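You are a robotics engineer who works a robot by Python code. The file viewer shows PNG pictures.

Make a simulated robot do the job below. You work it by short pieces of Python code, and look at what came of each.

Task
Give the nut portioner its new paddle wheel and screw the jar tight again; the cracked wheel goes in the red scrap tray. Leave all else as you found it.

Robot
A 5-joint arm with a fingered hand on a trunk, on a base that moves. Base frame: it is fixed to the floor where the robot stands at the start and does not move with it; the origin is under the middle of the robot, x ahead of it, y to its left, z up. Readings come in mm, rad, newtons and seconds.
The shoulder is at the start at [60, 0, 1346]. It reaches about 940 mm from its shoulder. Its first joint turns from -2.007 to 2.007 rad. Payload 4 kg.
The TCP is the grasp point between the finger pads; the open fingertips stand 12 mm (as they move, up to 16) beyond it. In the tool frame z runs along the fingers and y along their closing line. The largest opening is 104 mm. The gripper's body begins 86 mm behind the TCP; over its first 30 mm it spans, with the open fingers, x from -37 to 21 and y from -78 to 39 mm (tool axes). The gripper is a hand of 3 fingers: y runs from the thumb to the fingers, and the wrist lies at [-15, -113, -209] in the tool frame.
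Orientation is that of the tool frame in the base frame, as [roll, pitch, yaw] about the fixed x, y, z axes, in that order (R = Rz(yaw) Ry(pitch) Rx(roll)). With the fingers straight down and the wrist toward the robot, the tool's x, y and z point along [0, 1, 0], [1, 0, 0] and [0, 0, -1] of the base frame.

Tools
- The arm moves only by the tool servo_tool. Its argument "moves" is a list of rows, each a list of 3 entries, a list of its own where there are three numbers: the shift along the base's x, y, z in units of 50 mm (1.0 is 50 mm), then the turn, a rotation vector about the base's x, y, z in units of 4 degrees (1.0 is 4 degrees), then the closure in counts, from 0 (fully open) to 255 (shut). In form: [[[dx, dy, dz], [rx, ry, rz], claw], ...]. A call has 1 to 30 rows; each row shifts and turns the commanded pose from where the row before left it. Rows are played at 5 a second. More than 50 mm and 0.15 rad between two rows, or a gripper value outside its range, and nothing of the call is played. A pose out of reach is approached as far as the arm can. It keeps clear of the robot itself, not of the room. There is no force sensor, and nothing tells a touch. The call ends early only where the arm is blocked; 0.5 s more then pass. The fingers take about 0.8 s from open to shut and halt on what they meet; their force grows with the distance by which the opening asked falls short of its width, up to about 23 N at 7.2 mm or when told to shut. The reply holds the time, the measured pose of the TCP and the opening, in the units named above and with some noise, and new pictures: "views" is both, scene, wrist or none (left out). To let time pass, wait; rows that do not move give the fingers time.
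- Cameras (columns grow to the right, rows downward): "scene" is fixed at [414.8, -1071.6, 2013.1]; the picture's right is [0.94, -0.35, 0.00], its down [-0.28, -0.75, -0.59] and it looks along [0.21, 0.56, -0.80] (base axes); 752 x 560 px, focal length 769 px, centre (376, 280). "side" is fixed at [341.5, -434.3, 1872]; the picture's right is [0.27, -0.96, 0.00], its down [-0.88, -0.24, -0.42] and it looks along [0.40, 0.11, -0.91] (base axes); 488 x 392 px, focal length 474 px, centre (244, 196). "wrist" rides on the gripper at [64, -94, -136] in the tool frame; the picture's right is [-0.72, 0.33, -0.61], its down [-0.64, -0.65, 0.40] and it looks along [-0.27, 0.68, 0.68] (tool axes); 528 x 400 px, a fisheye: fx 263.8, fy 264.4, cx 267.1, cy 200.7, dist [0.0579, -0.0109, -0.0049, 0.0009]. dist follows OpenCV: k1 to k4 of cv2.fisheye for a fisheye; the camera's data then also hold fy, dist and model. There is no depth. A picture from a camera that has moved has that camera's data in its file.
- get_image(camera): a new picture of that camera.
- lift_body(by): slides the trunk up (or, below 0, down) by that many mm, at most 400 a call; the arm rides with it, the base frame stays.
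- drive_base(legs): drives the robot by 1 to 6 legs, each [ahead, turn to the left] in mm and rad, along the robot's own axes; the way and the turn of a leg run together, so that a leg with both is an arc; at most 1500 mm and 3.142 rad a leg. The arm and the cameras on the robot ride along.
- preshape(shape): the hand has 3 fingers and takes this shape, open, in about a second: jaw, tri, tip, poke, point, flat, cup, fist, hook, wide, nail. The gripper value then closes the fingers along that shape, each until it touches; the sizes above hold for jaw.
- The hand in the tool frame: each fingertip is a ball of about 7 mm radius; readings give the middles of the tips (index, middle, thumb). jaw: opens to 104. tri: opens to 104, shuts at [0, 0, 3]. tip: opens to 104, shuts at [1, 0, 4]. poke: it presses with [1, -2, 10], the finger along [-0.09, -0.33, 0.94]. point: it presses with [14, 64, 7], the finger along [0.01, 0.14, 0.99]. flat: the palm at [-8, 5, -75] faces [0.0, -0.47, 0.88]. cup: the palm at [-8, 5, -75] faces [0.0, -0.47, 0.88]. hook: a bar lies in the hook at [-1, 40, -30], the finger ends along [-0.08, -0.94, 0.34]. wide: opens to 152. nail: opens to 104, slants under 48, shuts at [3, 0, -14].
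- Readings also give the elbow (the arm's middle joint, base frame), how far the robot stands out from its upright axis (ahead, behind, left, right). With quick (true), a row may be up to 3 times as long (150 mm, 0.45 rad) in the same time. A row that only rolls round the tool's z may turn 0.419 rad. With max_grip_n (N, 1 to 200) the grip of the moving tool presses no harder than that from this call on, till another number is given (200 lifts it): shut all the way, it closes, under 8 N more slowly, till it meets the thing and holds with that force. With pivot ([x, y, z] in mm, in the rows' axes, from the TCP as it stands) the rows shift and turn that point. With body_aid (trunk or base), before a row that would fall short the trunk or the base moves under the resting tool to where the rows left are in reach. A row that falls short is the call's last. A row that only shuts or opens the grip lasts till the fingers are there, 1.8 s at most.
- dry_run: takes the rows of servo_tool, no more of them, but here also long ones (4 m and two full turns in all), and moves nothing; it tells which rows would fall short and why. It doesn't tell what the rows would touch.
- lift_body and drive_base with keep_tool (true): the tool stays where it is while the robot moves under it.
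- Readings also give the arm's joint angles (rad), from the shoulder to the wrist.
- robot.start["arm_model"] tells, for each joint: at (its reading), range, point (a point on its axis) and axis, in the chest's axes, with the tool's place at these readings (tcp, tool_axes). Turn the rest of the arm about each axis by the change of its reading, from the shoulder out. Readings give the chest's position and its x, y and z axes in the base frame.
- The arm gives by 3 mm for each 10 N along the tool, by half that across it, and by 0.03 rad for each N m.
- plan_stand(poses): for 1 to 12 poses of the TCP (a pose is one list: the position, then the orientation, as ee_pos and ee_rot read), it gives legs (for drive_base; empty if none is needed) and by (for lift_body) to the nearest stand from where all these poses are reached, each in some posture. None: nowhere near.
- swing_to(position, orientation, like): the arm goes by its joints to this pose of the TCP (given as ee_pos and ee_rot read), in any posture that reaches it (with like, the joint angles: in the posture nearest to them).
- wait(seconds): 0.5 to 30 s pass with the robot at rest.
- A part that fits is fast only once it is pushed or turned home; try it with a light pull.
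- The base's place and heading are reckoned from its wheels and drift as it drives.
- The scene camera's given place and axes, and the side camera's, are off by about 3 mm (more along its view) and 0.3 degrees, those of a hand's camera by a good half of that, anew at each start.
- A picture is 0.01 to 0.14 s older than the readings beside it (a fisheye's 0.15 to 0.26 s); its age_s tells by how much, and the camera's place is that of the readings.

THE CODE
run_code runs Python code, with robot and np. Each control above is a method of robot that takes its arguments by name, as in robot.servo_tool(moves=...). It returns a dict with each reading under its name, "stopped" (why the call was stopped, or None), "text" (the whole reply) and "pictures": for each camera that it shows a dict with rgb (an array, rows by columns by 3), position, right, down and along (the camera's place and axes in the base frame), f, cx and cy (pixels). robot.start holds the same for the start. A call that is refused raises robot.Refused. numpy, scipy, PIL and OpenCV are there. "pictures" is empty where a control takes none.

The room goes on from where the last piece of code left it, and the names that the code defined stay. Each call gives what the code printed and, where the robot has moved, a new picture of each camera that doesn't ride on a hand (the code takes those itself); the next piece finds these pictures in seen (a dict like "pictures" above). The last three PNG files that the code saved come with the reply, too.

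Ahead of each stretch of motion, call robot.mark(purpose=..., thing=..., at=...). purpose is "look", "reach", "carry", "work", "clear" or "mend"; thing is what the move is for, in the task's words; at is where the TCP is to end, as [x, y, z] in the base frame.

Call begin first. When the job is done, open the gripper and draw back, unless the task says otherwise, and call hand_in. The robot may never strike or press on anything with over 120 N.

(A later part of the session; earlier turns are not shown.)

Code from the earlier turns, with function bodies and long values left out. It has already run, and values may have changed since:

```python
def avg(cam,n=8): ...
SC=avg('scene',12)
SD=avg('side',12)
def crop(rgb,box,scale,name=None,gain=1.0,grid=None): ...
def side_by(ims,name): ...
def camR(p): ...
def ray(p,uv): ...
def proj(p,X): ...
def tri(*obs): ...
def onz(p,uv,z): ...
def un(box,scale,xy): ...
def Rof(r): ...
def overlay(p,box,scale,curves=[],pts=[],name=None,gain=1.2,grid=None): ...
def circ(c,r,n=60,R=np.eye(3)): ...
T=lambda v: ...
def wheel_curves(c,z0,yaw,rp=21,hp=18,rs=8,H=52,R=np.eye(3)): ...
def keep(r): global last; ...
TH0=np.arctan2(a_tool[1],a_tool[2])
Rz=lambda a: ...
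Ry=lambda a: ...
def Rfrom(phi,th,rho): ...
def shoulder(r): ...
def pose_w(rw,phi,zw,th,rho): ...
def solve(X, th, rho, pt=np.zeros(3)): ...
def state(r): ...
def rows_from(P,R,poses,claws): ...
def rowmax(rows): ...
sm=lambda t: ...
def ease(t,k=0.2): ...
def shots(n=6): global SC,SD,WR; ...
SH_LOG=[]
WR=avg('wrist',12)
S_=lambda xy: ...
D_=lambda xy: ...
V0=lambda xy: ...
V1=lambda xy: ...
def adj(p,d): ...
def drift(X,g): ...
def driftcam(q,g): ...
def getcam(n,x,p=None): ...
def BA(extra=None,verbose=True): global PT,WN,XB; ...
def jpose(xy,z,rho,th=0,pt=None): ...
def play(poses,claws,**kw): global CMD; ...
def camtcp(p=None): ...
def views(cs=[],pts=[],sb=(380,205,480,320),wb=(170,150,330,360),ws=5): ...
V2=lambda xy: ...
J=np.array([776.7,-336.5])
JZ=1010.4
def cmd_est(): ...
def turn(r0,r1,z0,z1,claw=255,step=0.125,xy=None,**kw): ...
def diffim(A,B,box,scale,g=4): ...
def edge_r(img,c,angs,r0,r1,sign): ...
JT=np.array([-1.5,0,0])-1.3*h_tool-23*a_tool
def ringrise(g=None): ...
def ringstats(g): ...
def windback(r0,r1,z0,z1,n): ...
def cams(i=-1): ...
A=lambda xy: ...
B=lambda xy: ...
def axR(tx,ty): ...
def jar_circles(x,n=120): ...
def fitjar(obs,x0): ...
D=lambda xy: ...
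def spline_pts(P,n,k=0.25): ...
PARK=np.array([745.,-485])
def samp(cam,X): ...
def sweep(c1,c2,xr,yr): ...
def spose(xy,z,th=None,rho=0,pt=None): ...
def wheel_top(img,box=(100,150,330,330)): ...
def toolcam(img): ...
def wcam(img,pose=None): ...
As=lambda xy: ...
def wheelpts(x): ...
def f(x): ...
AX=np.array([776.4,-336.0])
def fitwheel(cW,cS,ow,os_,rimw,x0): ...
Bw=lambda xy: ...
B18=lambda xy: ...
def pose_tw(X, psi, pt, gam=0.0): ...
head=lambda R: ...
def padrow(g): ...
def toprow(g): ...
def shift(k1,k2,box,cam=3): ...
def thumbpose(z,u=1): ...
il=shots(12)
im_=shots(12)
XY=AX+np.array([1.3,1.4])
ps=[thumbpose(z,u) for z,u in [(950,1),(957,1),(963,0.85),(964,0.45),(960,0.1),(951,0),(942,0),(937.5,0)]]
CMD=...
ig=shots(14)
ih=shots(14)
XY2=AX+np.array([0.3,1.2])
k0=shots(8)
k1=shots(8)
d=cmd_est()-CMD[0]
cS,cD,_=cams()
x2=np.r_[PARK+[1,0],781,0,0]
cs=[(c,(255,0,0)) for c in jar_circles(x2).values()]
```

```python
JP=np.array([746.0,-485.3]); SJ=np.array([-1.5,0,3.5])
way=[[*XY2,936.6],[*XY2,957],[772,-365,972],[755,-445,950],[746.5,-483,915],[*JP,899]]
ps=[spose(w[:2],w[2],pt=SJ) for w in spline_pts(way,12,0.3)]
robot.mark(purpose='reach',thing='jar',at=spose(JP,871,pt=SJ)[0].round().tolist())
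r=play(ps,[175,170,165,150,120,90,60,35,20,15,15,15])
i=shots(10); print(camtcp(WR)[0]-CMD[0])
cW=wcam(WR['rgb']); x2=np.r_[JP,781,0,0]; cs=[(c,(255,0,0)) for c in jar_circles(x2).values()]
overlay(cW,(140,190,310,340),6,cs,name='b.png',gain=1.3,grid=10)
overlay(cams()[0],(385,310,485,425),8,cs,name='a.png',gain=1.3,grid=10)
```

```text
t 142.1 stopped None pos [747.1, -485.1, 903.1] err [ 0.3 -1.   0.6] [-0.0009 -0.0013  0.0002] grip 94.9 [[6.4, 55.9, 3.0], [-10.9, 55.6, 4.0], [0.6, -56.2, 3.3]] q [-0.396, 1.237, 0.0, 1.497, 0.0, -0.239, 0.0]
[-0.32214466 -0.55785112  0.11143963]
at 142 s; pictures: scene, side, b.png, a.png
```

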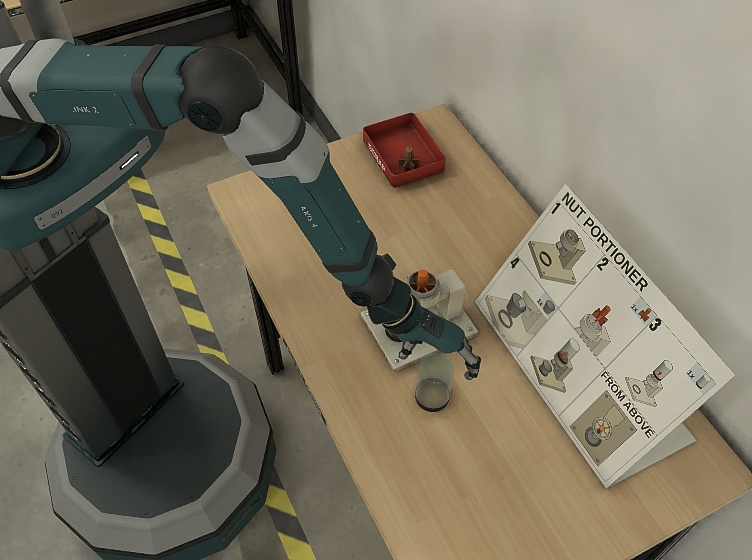

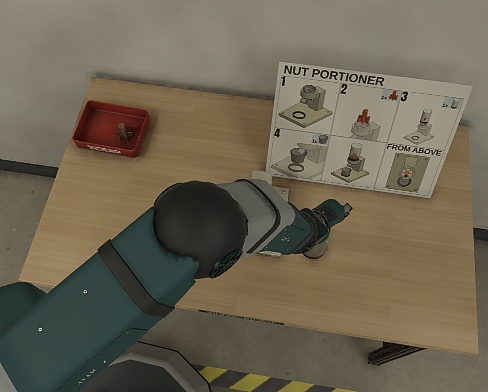

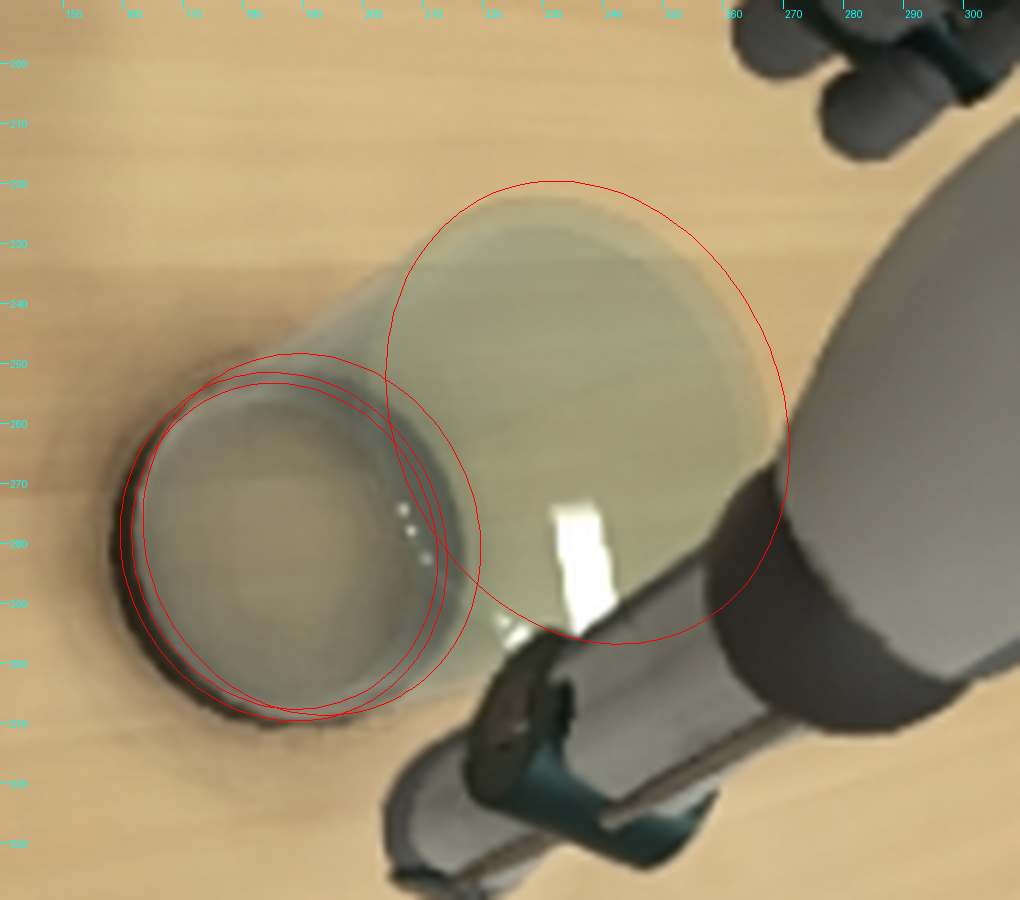

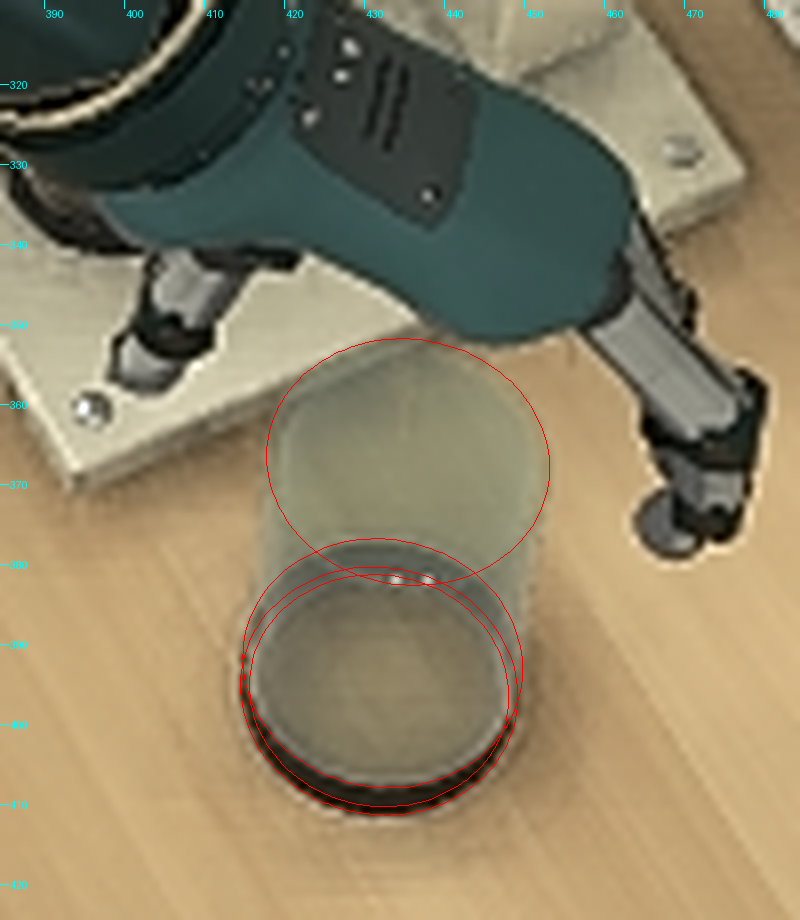

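```python
JP2=np.array([744.9,-484.0]); ZJ=870.
ps=[spose(JP+(JP2-JP)*min(1,k/2),899+(ZJ-899)*float(ease(k/4,0.4)),pt=SJ) for k in range(1,5)]
r=play(ps+[ps[-1]],[20,35,55,75,255],max_grip_n=15)
i=shots(8); i=shots(8); print(camtcp(WR)[0]-CMD[0])
cW=wcam(WR['rgb']); x2=np.r_[JP2,781,0,0]; cs=[(c,(255,0,0)) for c in jar_circles(x2).values()]
overlay(cW,(150,180,320,330),6,cs,name='b.png',gain=1.3,grid=10)
overlay(cams()[0],(385,320,485,425),8,cs,name='a.png',gain=1.3,grid=10)
```

```text
t 144.5 stopped None pos [744.7, -481.7, 873.7] err [-1.   1.1  0.2] [-0.0009 -0.0013 -0.0006] grip 56.4 [[6.4, 34.8, 4.3], [-11.2, 35.0, 3.9], [-0.1, -36.5, 2.8]] q [-0.396, 1.312, 0.0, 1.443, 0.0, -0.262, 0.0]
[-0.83929681  0.04041851  1.01688309]
at 144 s; pictures: scene, side, b.png, a.png
```

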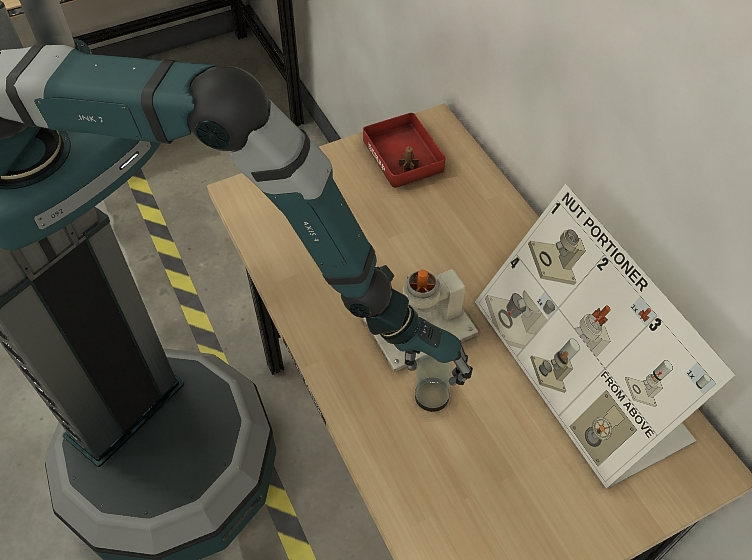

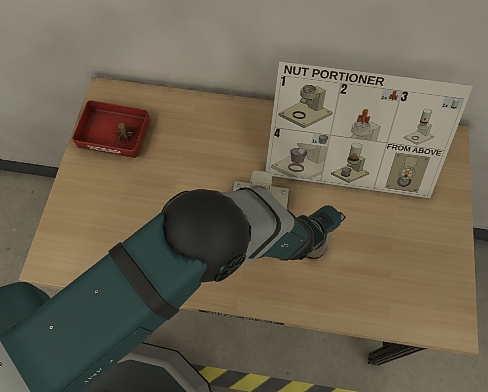

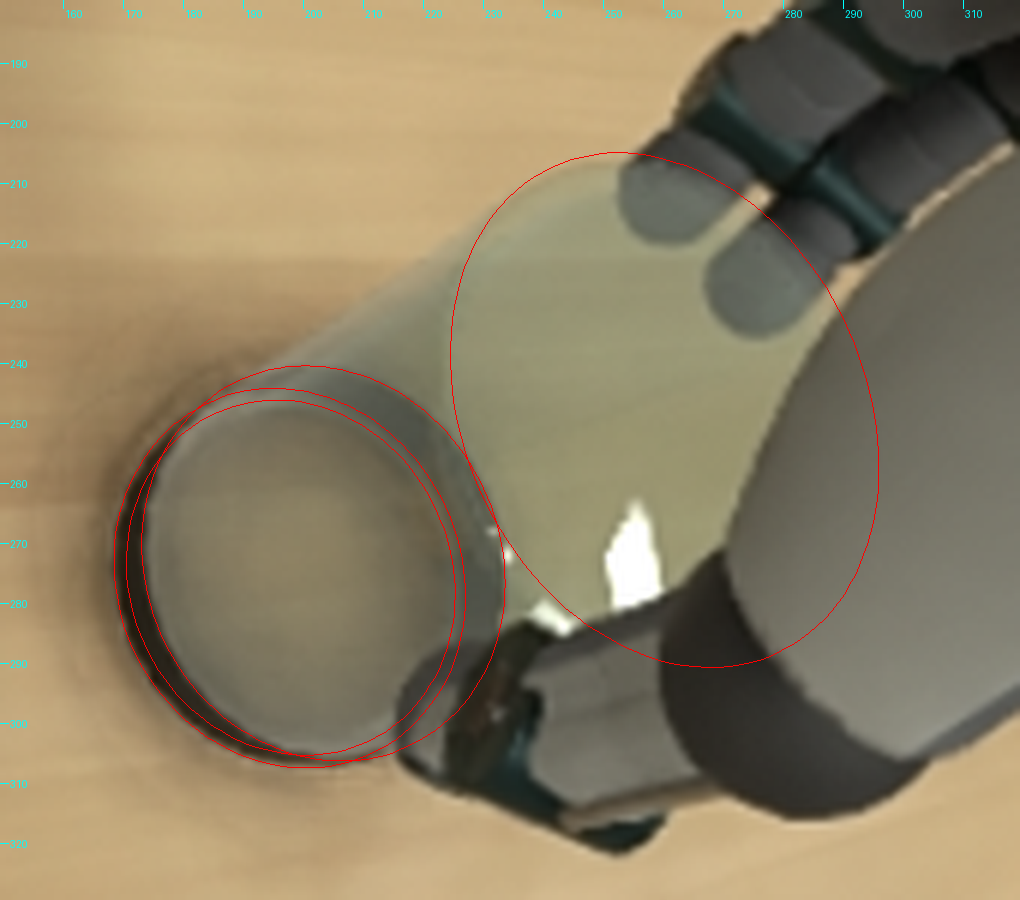

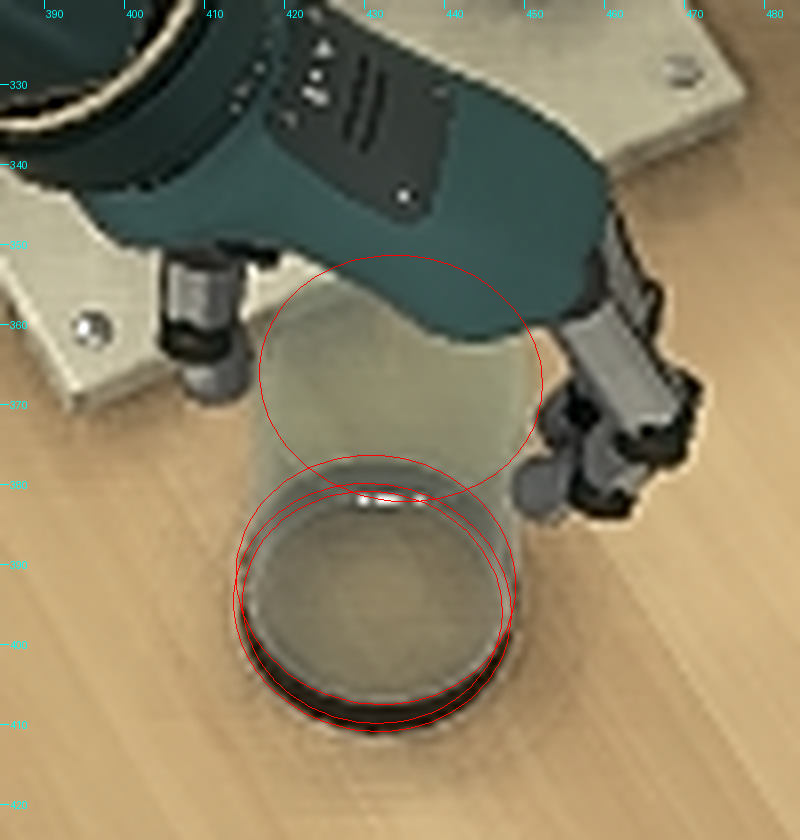

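```python
JBs=np.array([-1.5,0,92.5])
way=[[*JP2,781],[745,-483,830],[752,-455,925],[768,-385,975],[775.5,-341,968],[776.4,-336,950],[776.4,-336,932]]
ps=[spose(w[:2],w[2],pt=JBs) for w in spline_pts(way,19,0.3)]
robot.mark(purpose='carry',thing='jar, onto the portioner',at=spose(AX,916,pt=JBs)[0].round().tolist())
r=play(ps[:14],255)
i=shots(10); print(camtcp(WR)[0]-CMD[0])
bc=CMD[0]+CMD[1]@JBs; print(bc,[ (p[0]+p[1]@JBs).round() for p in ps[14:]])
cW=wcam(WR['rgb']); cs=[(c,(255,0,0)) for c in jar_circles(np.r_[bc,0,0]).values()]
overlay(cW,(140,180,310,330),6,cs,name='b.png',gain=1.3,grid=10)
overlay(cams()[0],(385,205,485,315),8,cs,name='a.png',gain=1.3,grid=10)
```

```text
t 147.8 stopped None pos [773.6, -350.7, 1065.1] err [-0.5  0.6  0.7] [-0.0006 -0.0015  0.0005] grip 52.5 [[6.4, 34.7, 4.3], [-10.7, 33.2, 3.8], [-0.6, -34.3, 2.4]] q [-0.609, 0.777, 0.0, 1.84, 0.0, -0.122, 0.0]
[-0.39142519 -2.46221529  0.24308945]
[ 773.56900859 -352.66396632  971.92582442] [array([ 776., -340.,  966.]), array([ 776., -336.,  951.]), array([ 776., -336.,  940.]), array([ 776., -336.,  934.]), array([ 776., -336.,  932.])]
at 148 s; pictures: scene, side, b.png, a.png
```

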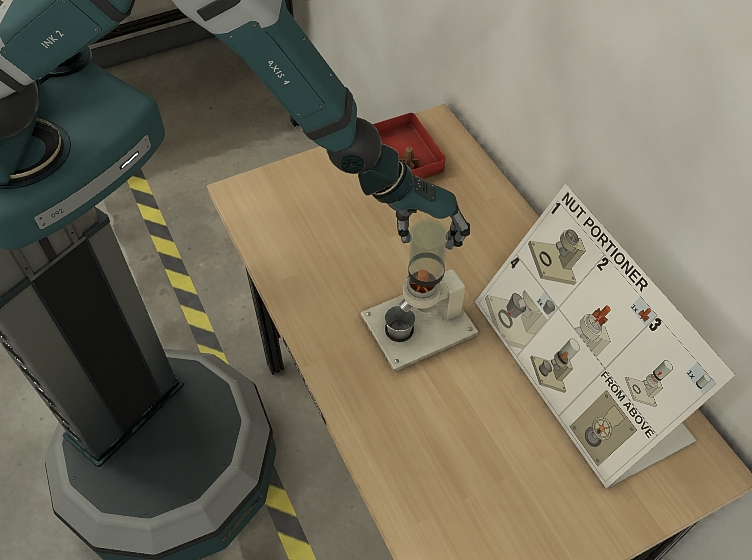

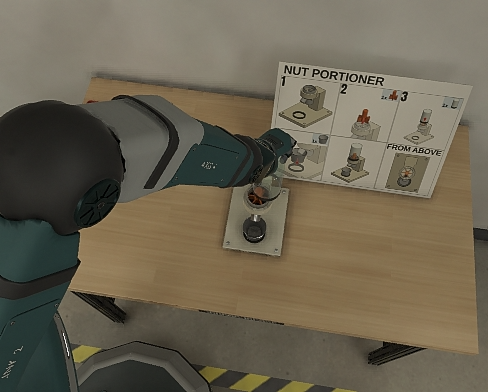

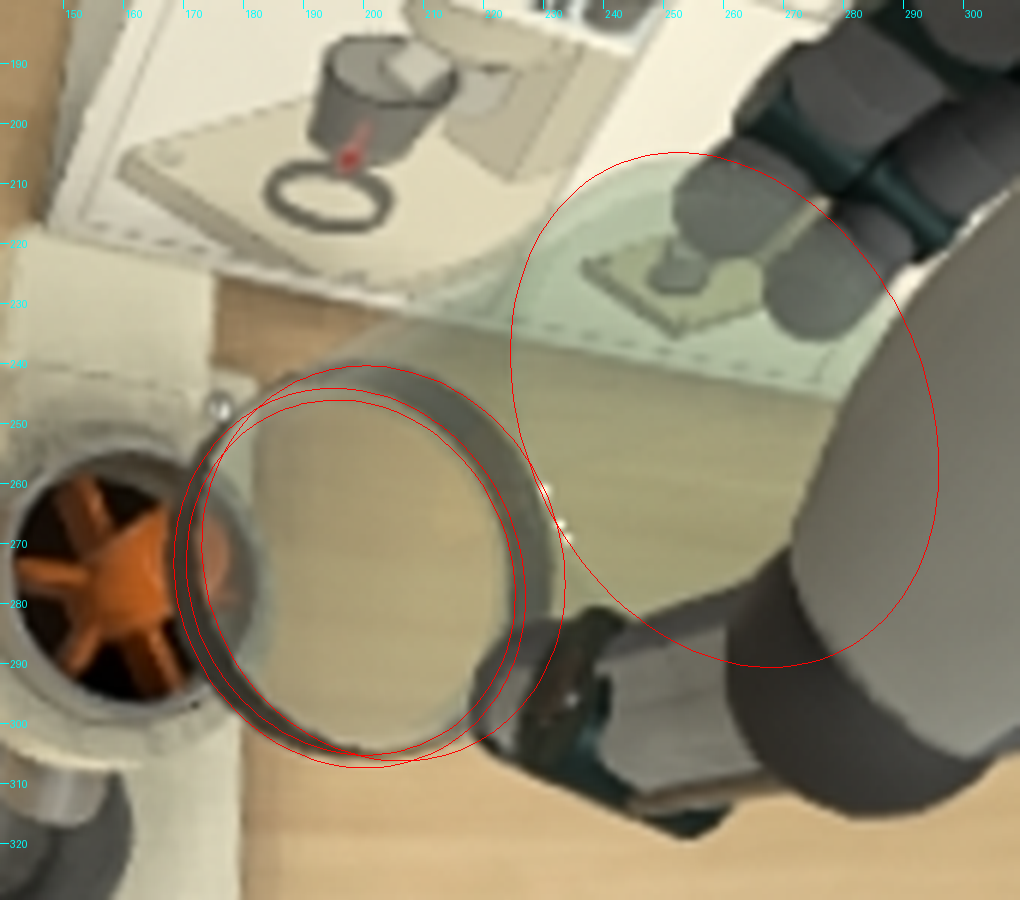

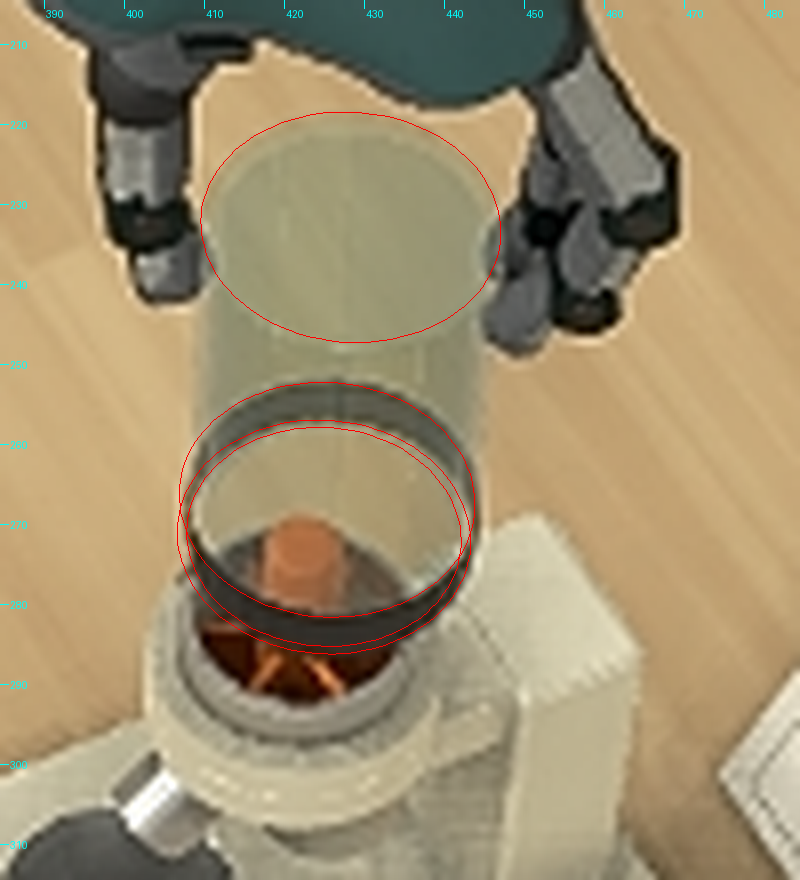

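```python
JBs=np.array([-1.2,1.2,92.5])
bc=CMD[0]+CMD[1]@JBs
way=[[*bc],[775.8,-340,965],[776.4,-336,950],[776.4,-336,926.5]]
ps=[spose(w[:2],w[2],pt=JBs) for w in spline_pts(way,7,0.35)]
r=play(ps,255)
i=shots(14); print(camtcp(WR)[0]-CMD[0])
bc=CMD[0]+CMD[1]@JBs
cW=wcam(WR['rgb']); cs=[(c,(255,0,0)) for k,c in jar_circles(np.r_[bc,0,0]).items() if k in('bot','rt')]+[(circ([776.5,-335.9,921.3],23.6),(0,255,255)),(circ([776.5,-335.9,908.3],34),(255,255,0))]
side_by([overlay(cW,(150,228,245,322),7,cs,gain=1.4),crop(WR['rgb'],(150,228,245,322),7,gain=1.4)],'b.png')
side_by([overlay(cams()[0],(397,252,447,312),12,cs,gain=1.4),crop(SC['rgb'],(397,252,447,312),12,gain=1.4)],'a.png')
side_by([overlay(cams()[1],(236,170,280,218),14,cs,gain=1.7),crop(SD['rgb'],(236,170,280,218),14,gain=1.7)],'c.png')
```

```text
t 149.6 stopped None pos [774.7, -334.3, 1018.8] err [-1.   0.2 -0.2] [ 0.003  -0.0005 -0.0032] grip 52.5 [[6.4, 34.7, 4.3], [-10.7, 33.2, 3.8], [-0.6, -34.3, 2.4]] q [-0.639, 0.881, 0.0, 1.822, 0.0, -0.208, 0.003]
[-1.04713809 -0.00736186 -0.35996879]
at 150 s; pictures: scene, side, b.png, a.png, c.png
```

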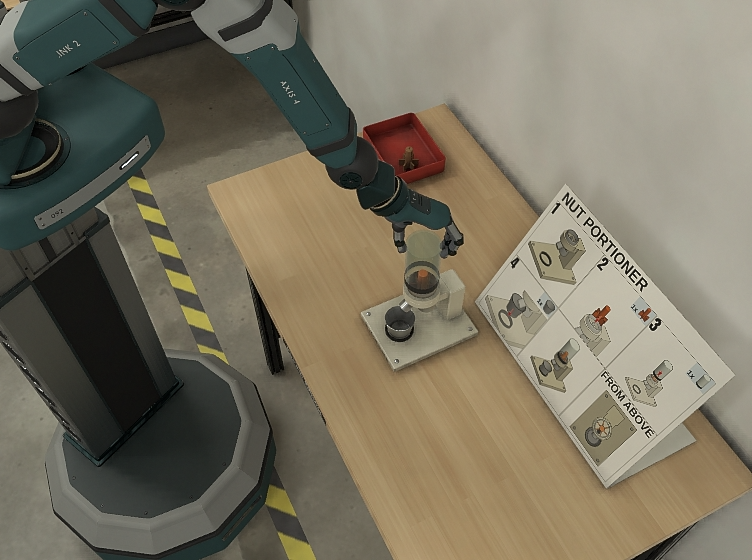

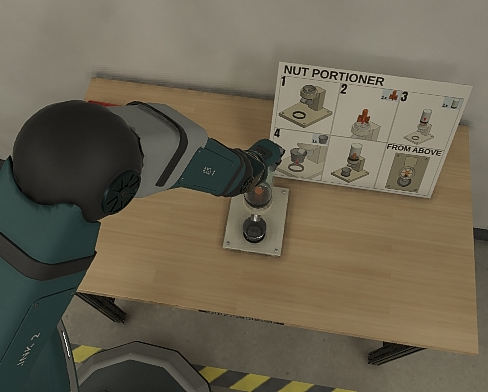

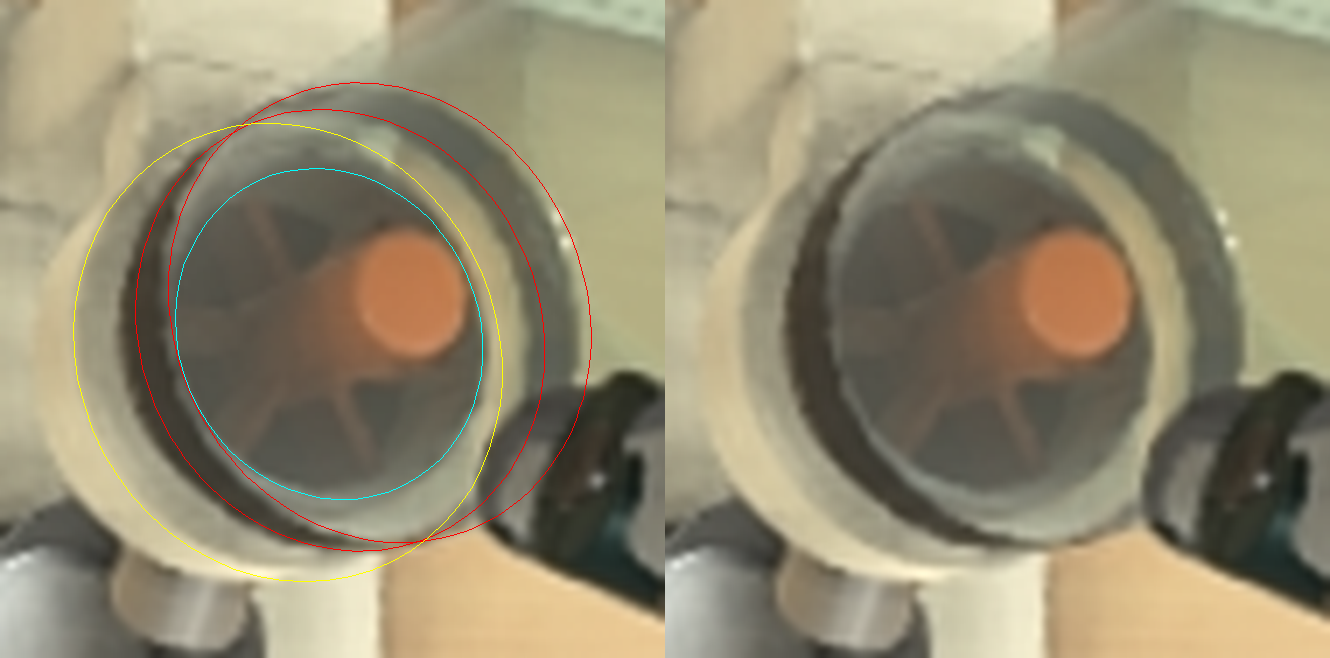

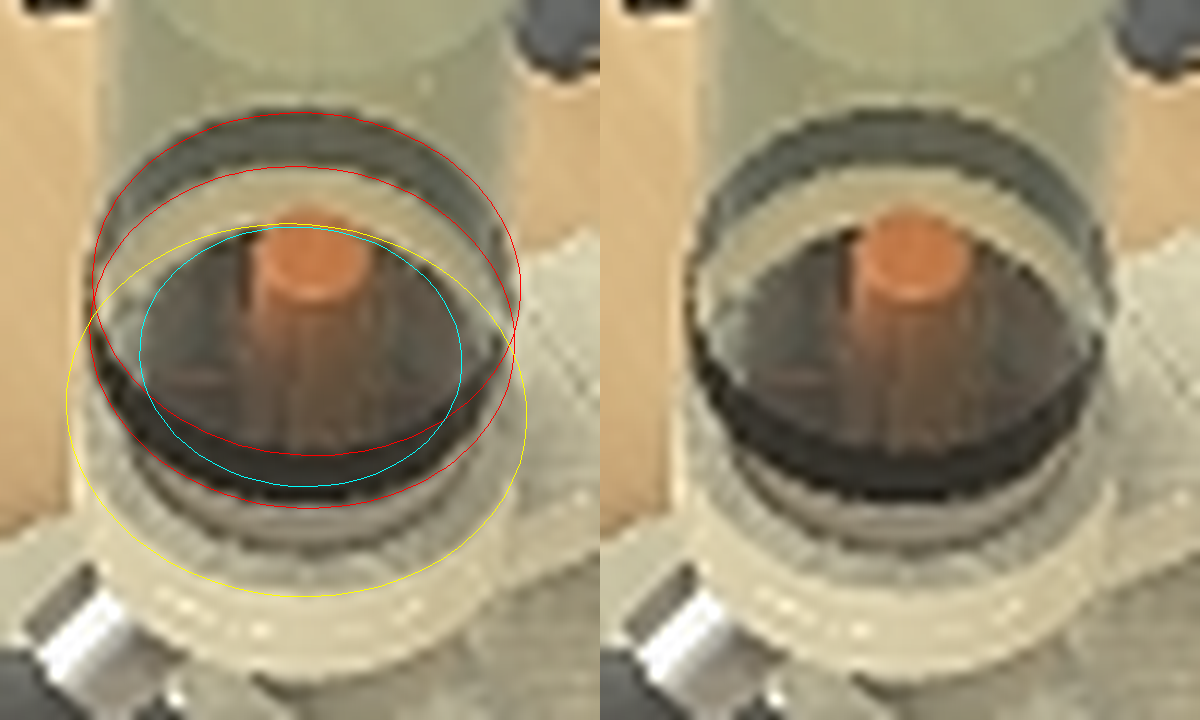

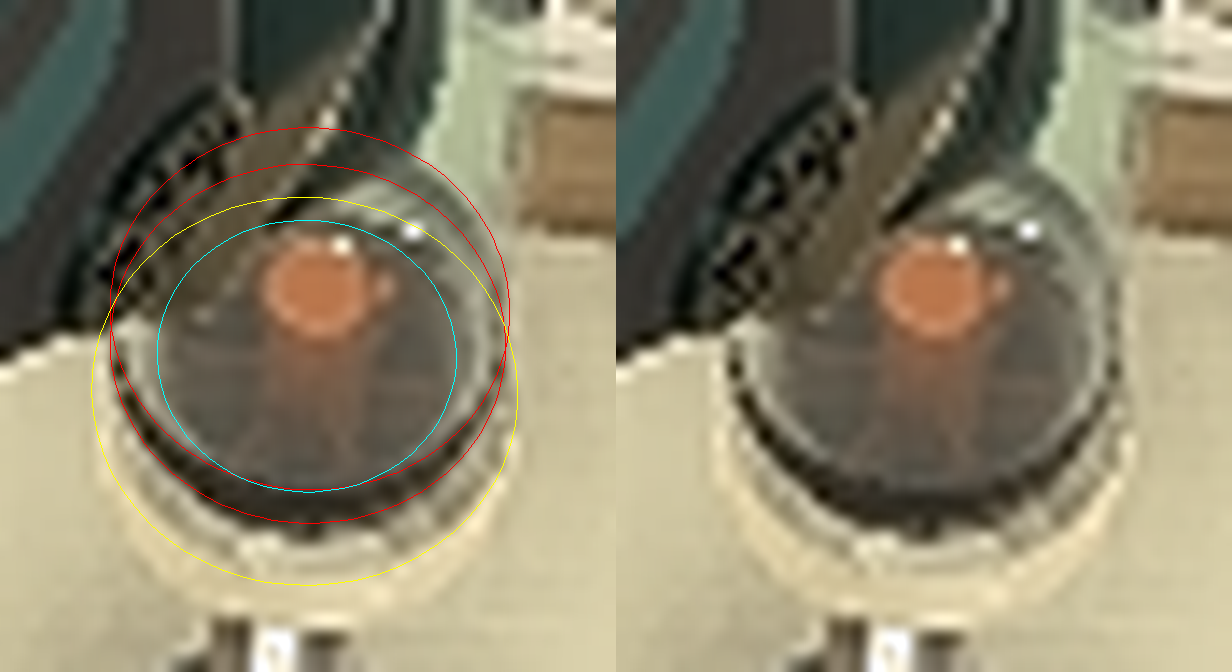

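```python
XJ=np.array([777.7,-336.7])
ps=[spose(XJ,z,pt=JBs) for z in (925,922,919,916.5,914.5)]
r=play(ps,255)
i=shots(14); print(camtcp(WR)[0]-CMD[0],'rise',ringrise(),ringstats(SC['rgb']))
side_by([crop(SH_LOG[k][1]['rgb'],(390,225,455,312),8,gain=1.4) for k in (11,i)],'a.png')
side_by([crop(SH_LOG[k][3]['rgb'],(150,228,245,322),7,gain=1.4) for k in (i-1,i)],'b.png')
```

```text
t 150.9 stopped None pos [777.4, -334.2, 1008.4] err [0.4 1.  1.4] [ 0.0037  0.0014 -0.0009] grip 52.0 [[6.4, 34.7, 4.3], [-10.7, 33.2, 3.8], [0.3, -34.8, 3.1]] q [-0.639, 0.911, 0.0, 1.801, 0.0, -0.216, 0.003]
[ 0.41961441 -0.05974473  1.27322595] rise 8.32 [17.4  17.03 16.83 17.18 18.24  0.    0.  ]
at 151 s; pictures: scene, side, a.png, b.png
```

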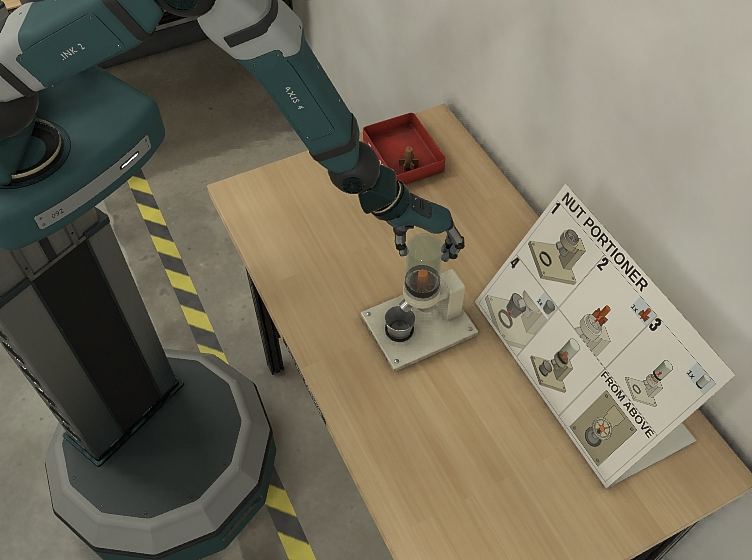

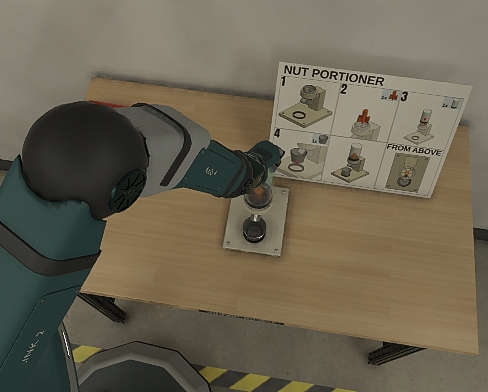

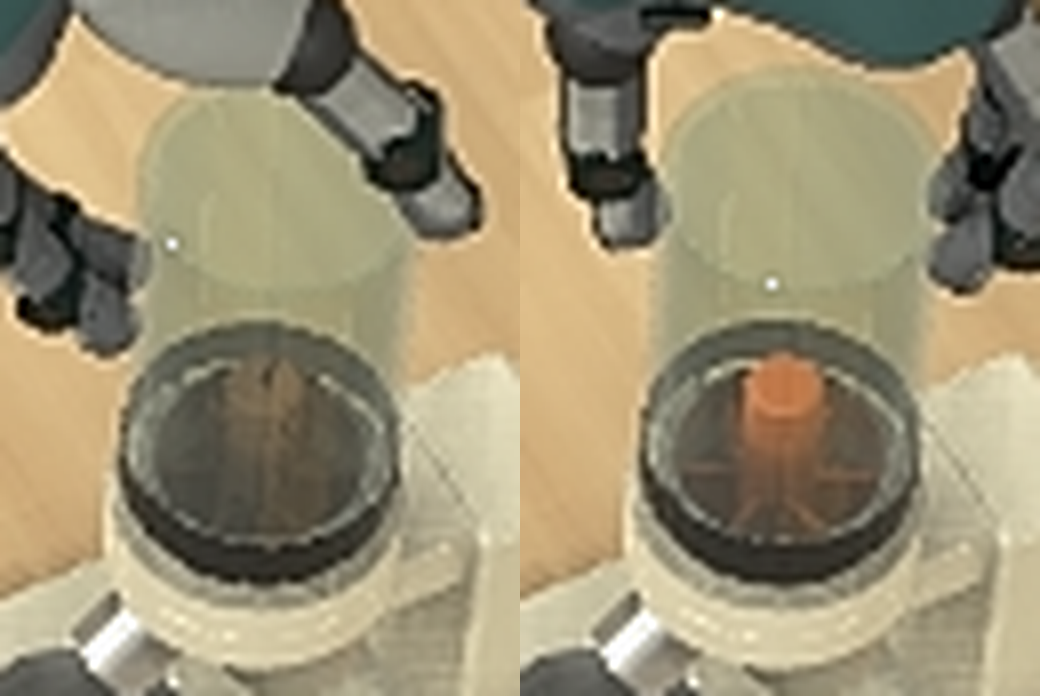

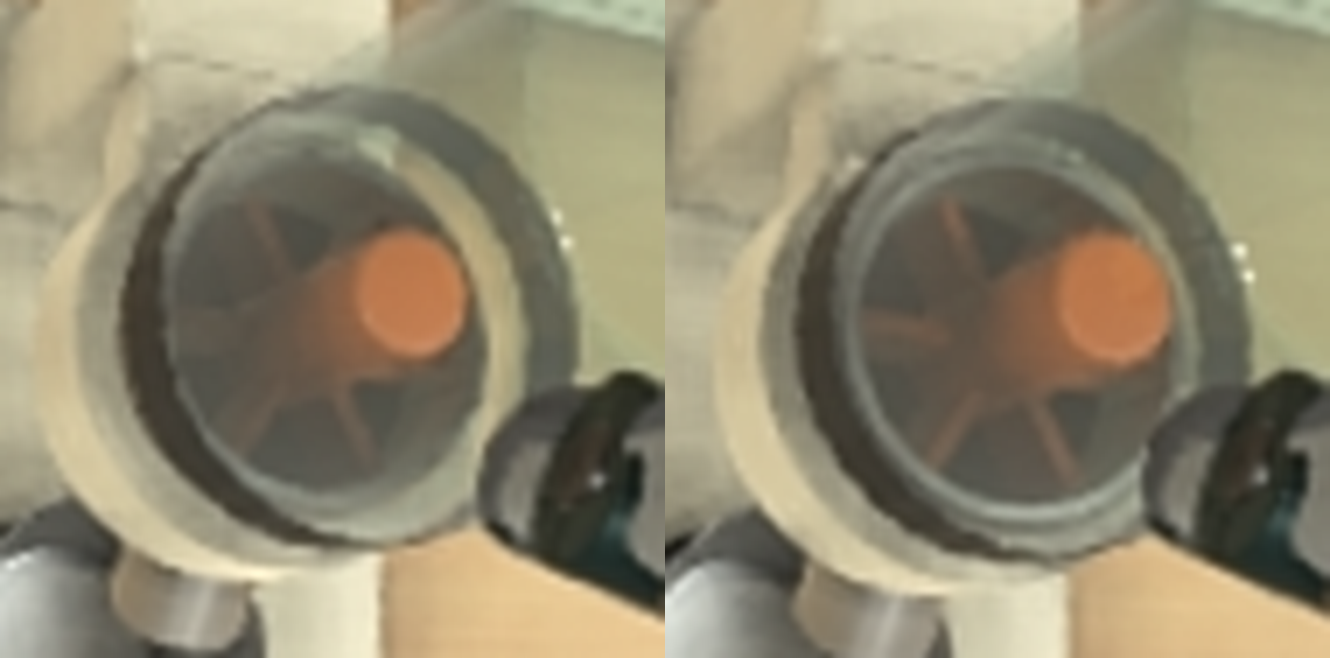

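```python
robot.mark(purpose='reach',thing='jar, grip for screwing',at=jpose(J,JZ+8,0)[0].round().tolist())
r=play([CMD],15)
d=cmd_est()-CMD[0]; print(d)
if np.linalg.norm(d)>1.0: CMD=(CMD[0]+d,CMD[1])
J=np.array([776.6,-336.2]); z_now=JZ+8.0
T0=CMD[1].T@(np.array([*J,z_now])-CMD[0]); print(T0,JT)
ps=[]
for k in range(1,8):
    u=float(ease(k/7,0.25)); ps.append(jpose(J,z_now,0,th=TH0*(1-u),pt=T0*(1-u)+JT*u))
tips=np.array([[6.5,56,3.5],[-11,56,3.5],[0,-56,2],[0,-52,-20],[0,-46,-50]])
for P_,R_ in ps:
    Q=P_+tips@R_.T; print(np.linalg.norm(Q[:,:2]-J,axis=1).round(),(Q[:,2]-z_now).round())
r=play(ps,15)
i=shots(10); print(camtcp(WR)[0]-CMD[0],'rise',ringrise(),ringstats(SC['rgb']))
views([(circ([*J,z_now],29.5),(255,0,0)),(circ([*J,929.3],31),(255,255,0))])
```

```text
t 152.0 stopped None pos [777.0, -335.5, 1006.7] err [ 0.  -0.3 -0.3] [ 0.003  -0.0005 -0.0029] grip 95.7 [[5.8, 55.1, 4.0], [-10.8, 55.9, 3.8], [0.0, -57.0, 2.7]] q [-0.639, 0.913, 0.0, 1.803, 0.0, -0.22, 0.003]
[-0.1587817  -0.1958757   0.03333333]
[ -1.10019032  -0.00417525 -11.4       ] [ -1.50121609 -14.87995137 -17.58627436]
[57. 57. 56. 51. 44.] [-17. -17. -12.  10.  40.]
[57. 57. 54. 47. 37.] [-24. -24.  -7.  14.  43.]
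[56. 56. 52. 43. 29.] [-33. -33.  -2.  18.  45.]
[54. 54. 50. 38. 21.] [-42. -42.   2.  21.  46.]
[50. 50. 48. 33. 14.] [-50. -50.   6.  23.  46.]
[46. 46. 45. 30.  8.] [-57. -57.   8.  24.  45.]
[45. 45. 45. 28.  6.] [-59. -59.   9.  24.  45.]
t 153.7 stopped None pos [776.9, -334.7, 996.6] err [-1.4  0.5  1.2] [-0.0001 -0.0002 -0.0026] grip 95.3 [[5.9, 56.4, 4.2], [-10.8, 55.9, 3.8], [-0.6, -57.1, 2.2]] q [-0.639, 1.194, 0.0, 1.096, 0.0, 0.853, 0.003]
[-2.30325106  0.77198302  0.67163265] rise 8.32 [17.4  17.04 16.83 17.18 18.24  7.35  5.83]
at 154 s; pictures: scene, side, a.png, b.png
```

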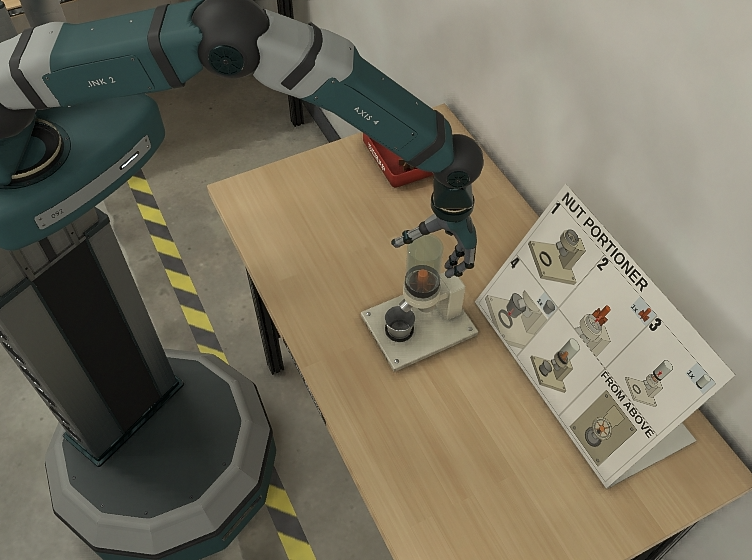

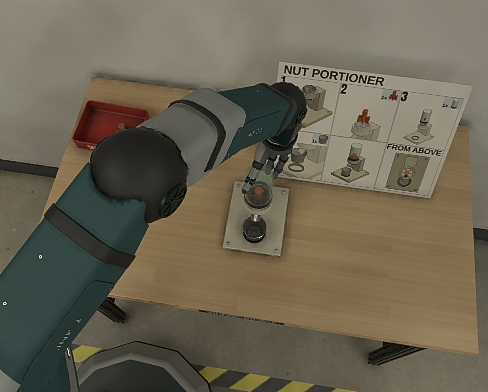

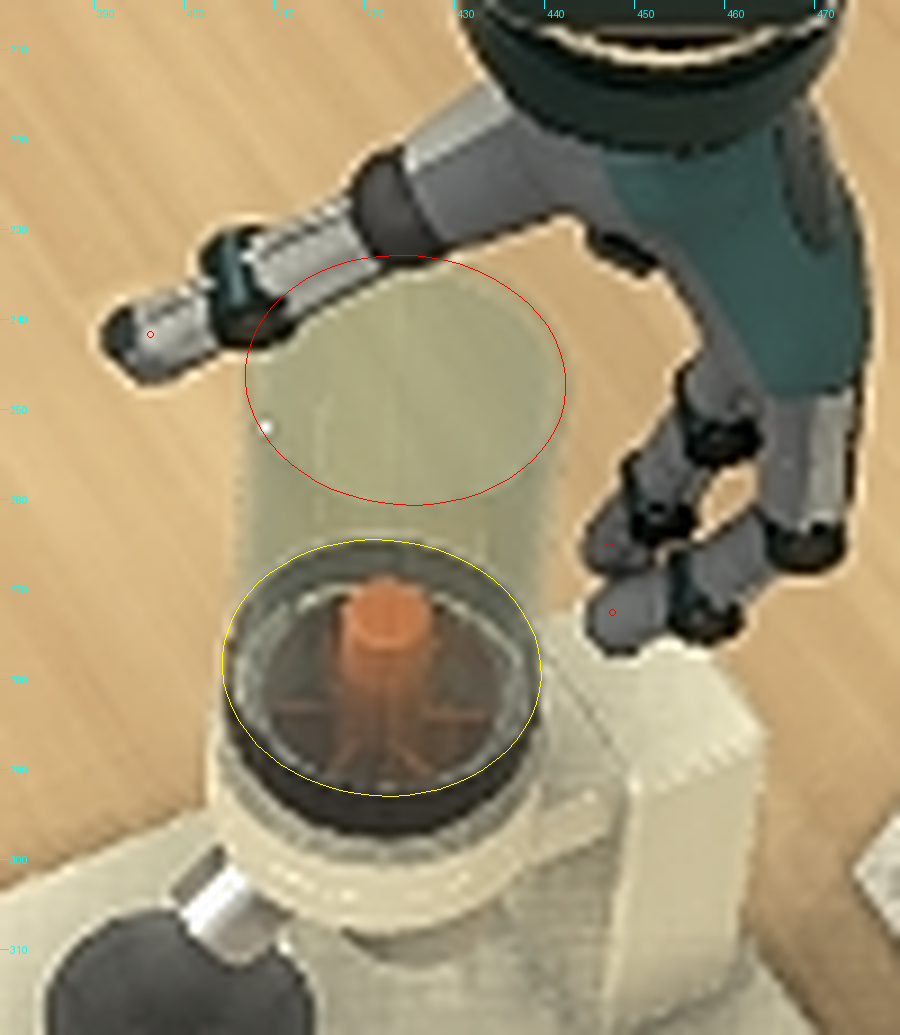

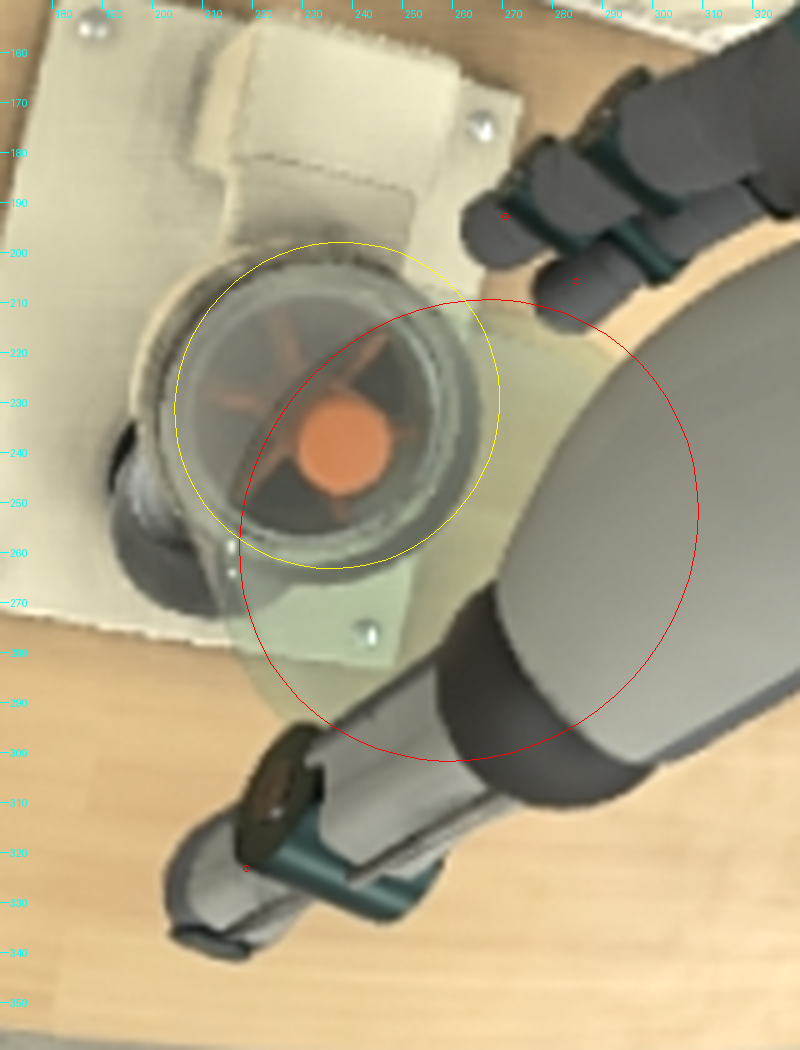

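```python
g=jpose(J,z_now-0.5,0)
robot.mark(purpose='work',thing='screw the jar on',at=jpose(J,z_now-2.8,2.88)[0].round().tolist())
r=play([g,g],[45,255],max_grip_n=11)
r=turn(0,2.88,z_now-0.5,z_now-2.8)
i=shots(10); print(camtcp(WR)[0]-CMD[0],'rise',ringrise(),ringstats(SC['rgb']),'expected',8.2-2.88*0.637)
views([(circ([*J,z_now-1.8],29.5),(255,0,0)),(circ([*J,927.5],31),(255,255,0))])
```

```text
t 155.6 stopped None pos [777.3, -335.3, 995.4] err [-1.  -0.1  0.5] [-0.0011 -0.003  -0.0016] grip 75.7 [[5.7, 46.3, 4.4], [-10.9, 44.8, 4.3], [-0.1, -43.5, 3.8]] q [-0.641, 1.194, 0.0, 1.098, 0.0, 0.846, 0.003]
t 161.2 stopped None pos [776.7, -335.3, 993.8] err [1.5 2.3 1.2] [-0.0007  0.0072  0.001 ] grip 72.9 [[4.9, 44.6, 5.2], [-11.3, 43.1, 2.8], [-0.1, -43.5, 3.8]] q [-0.672, 1.019, 0.0, 1.489, 0.0, 0.639, 2.882]
[-0.94697897  1.23569693  1.48798106] rise 6.2 [16.48 16.53 16.87 17.74 18.2   7.28  5.19] expected 6.3654399999999995
at 161 s; pictures: scene, side, a.png, b.png
```

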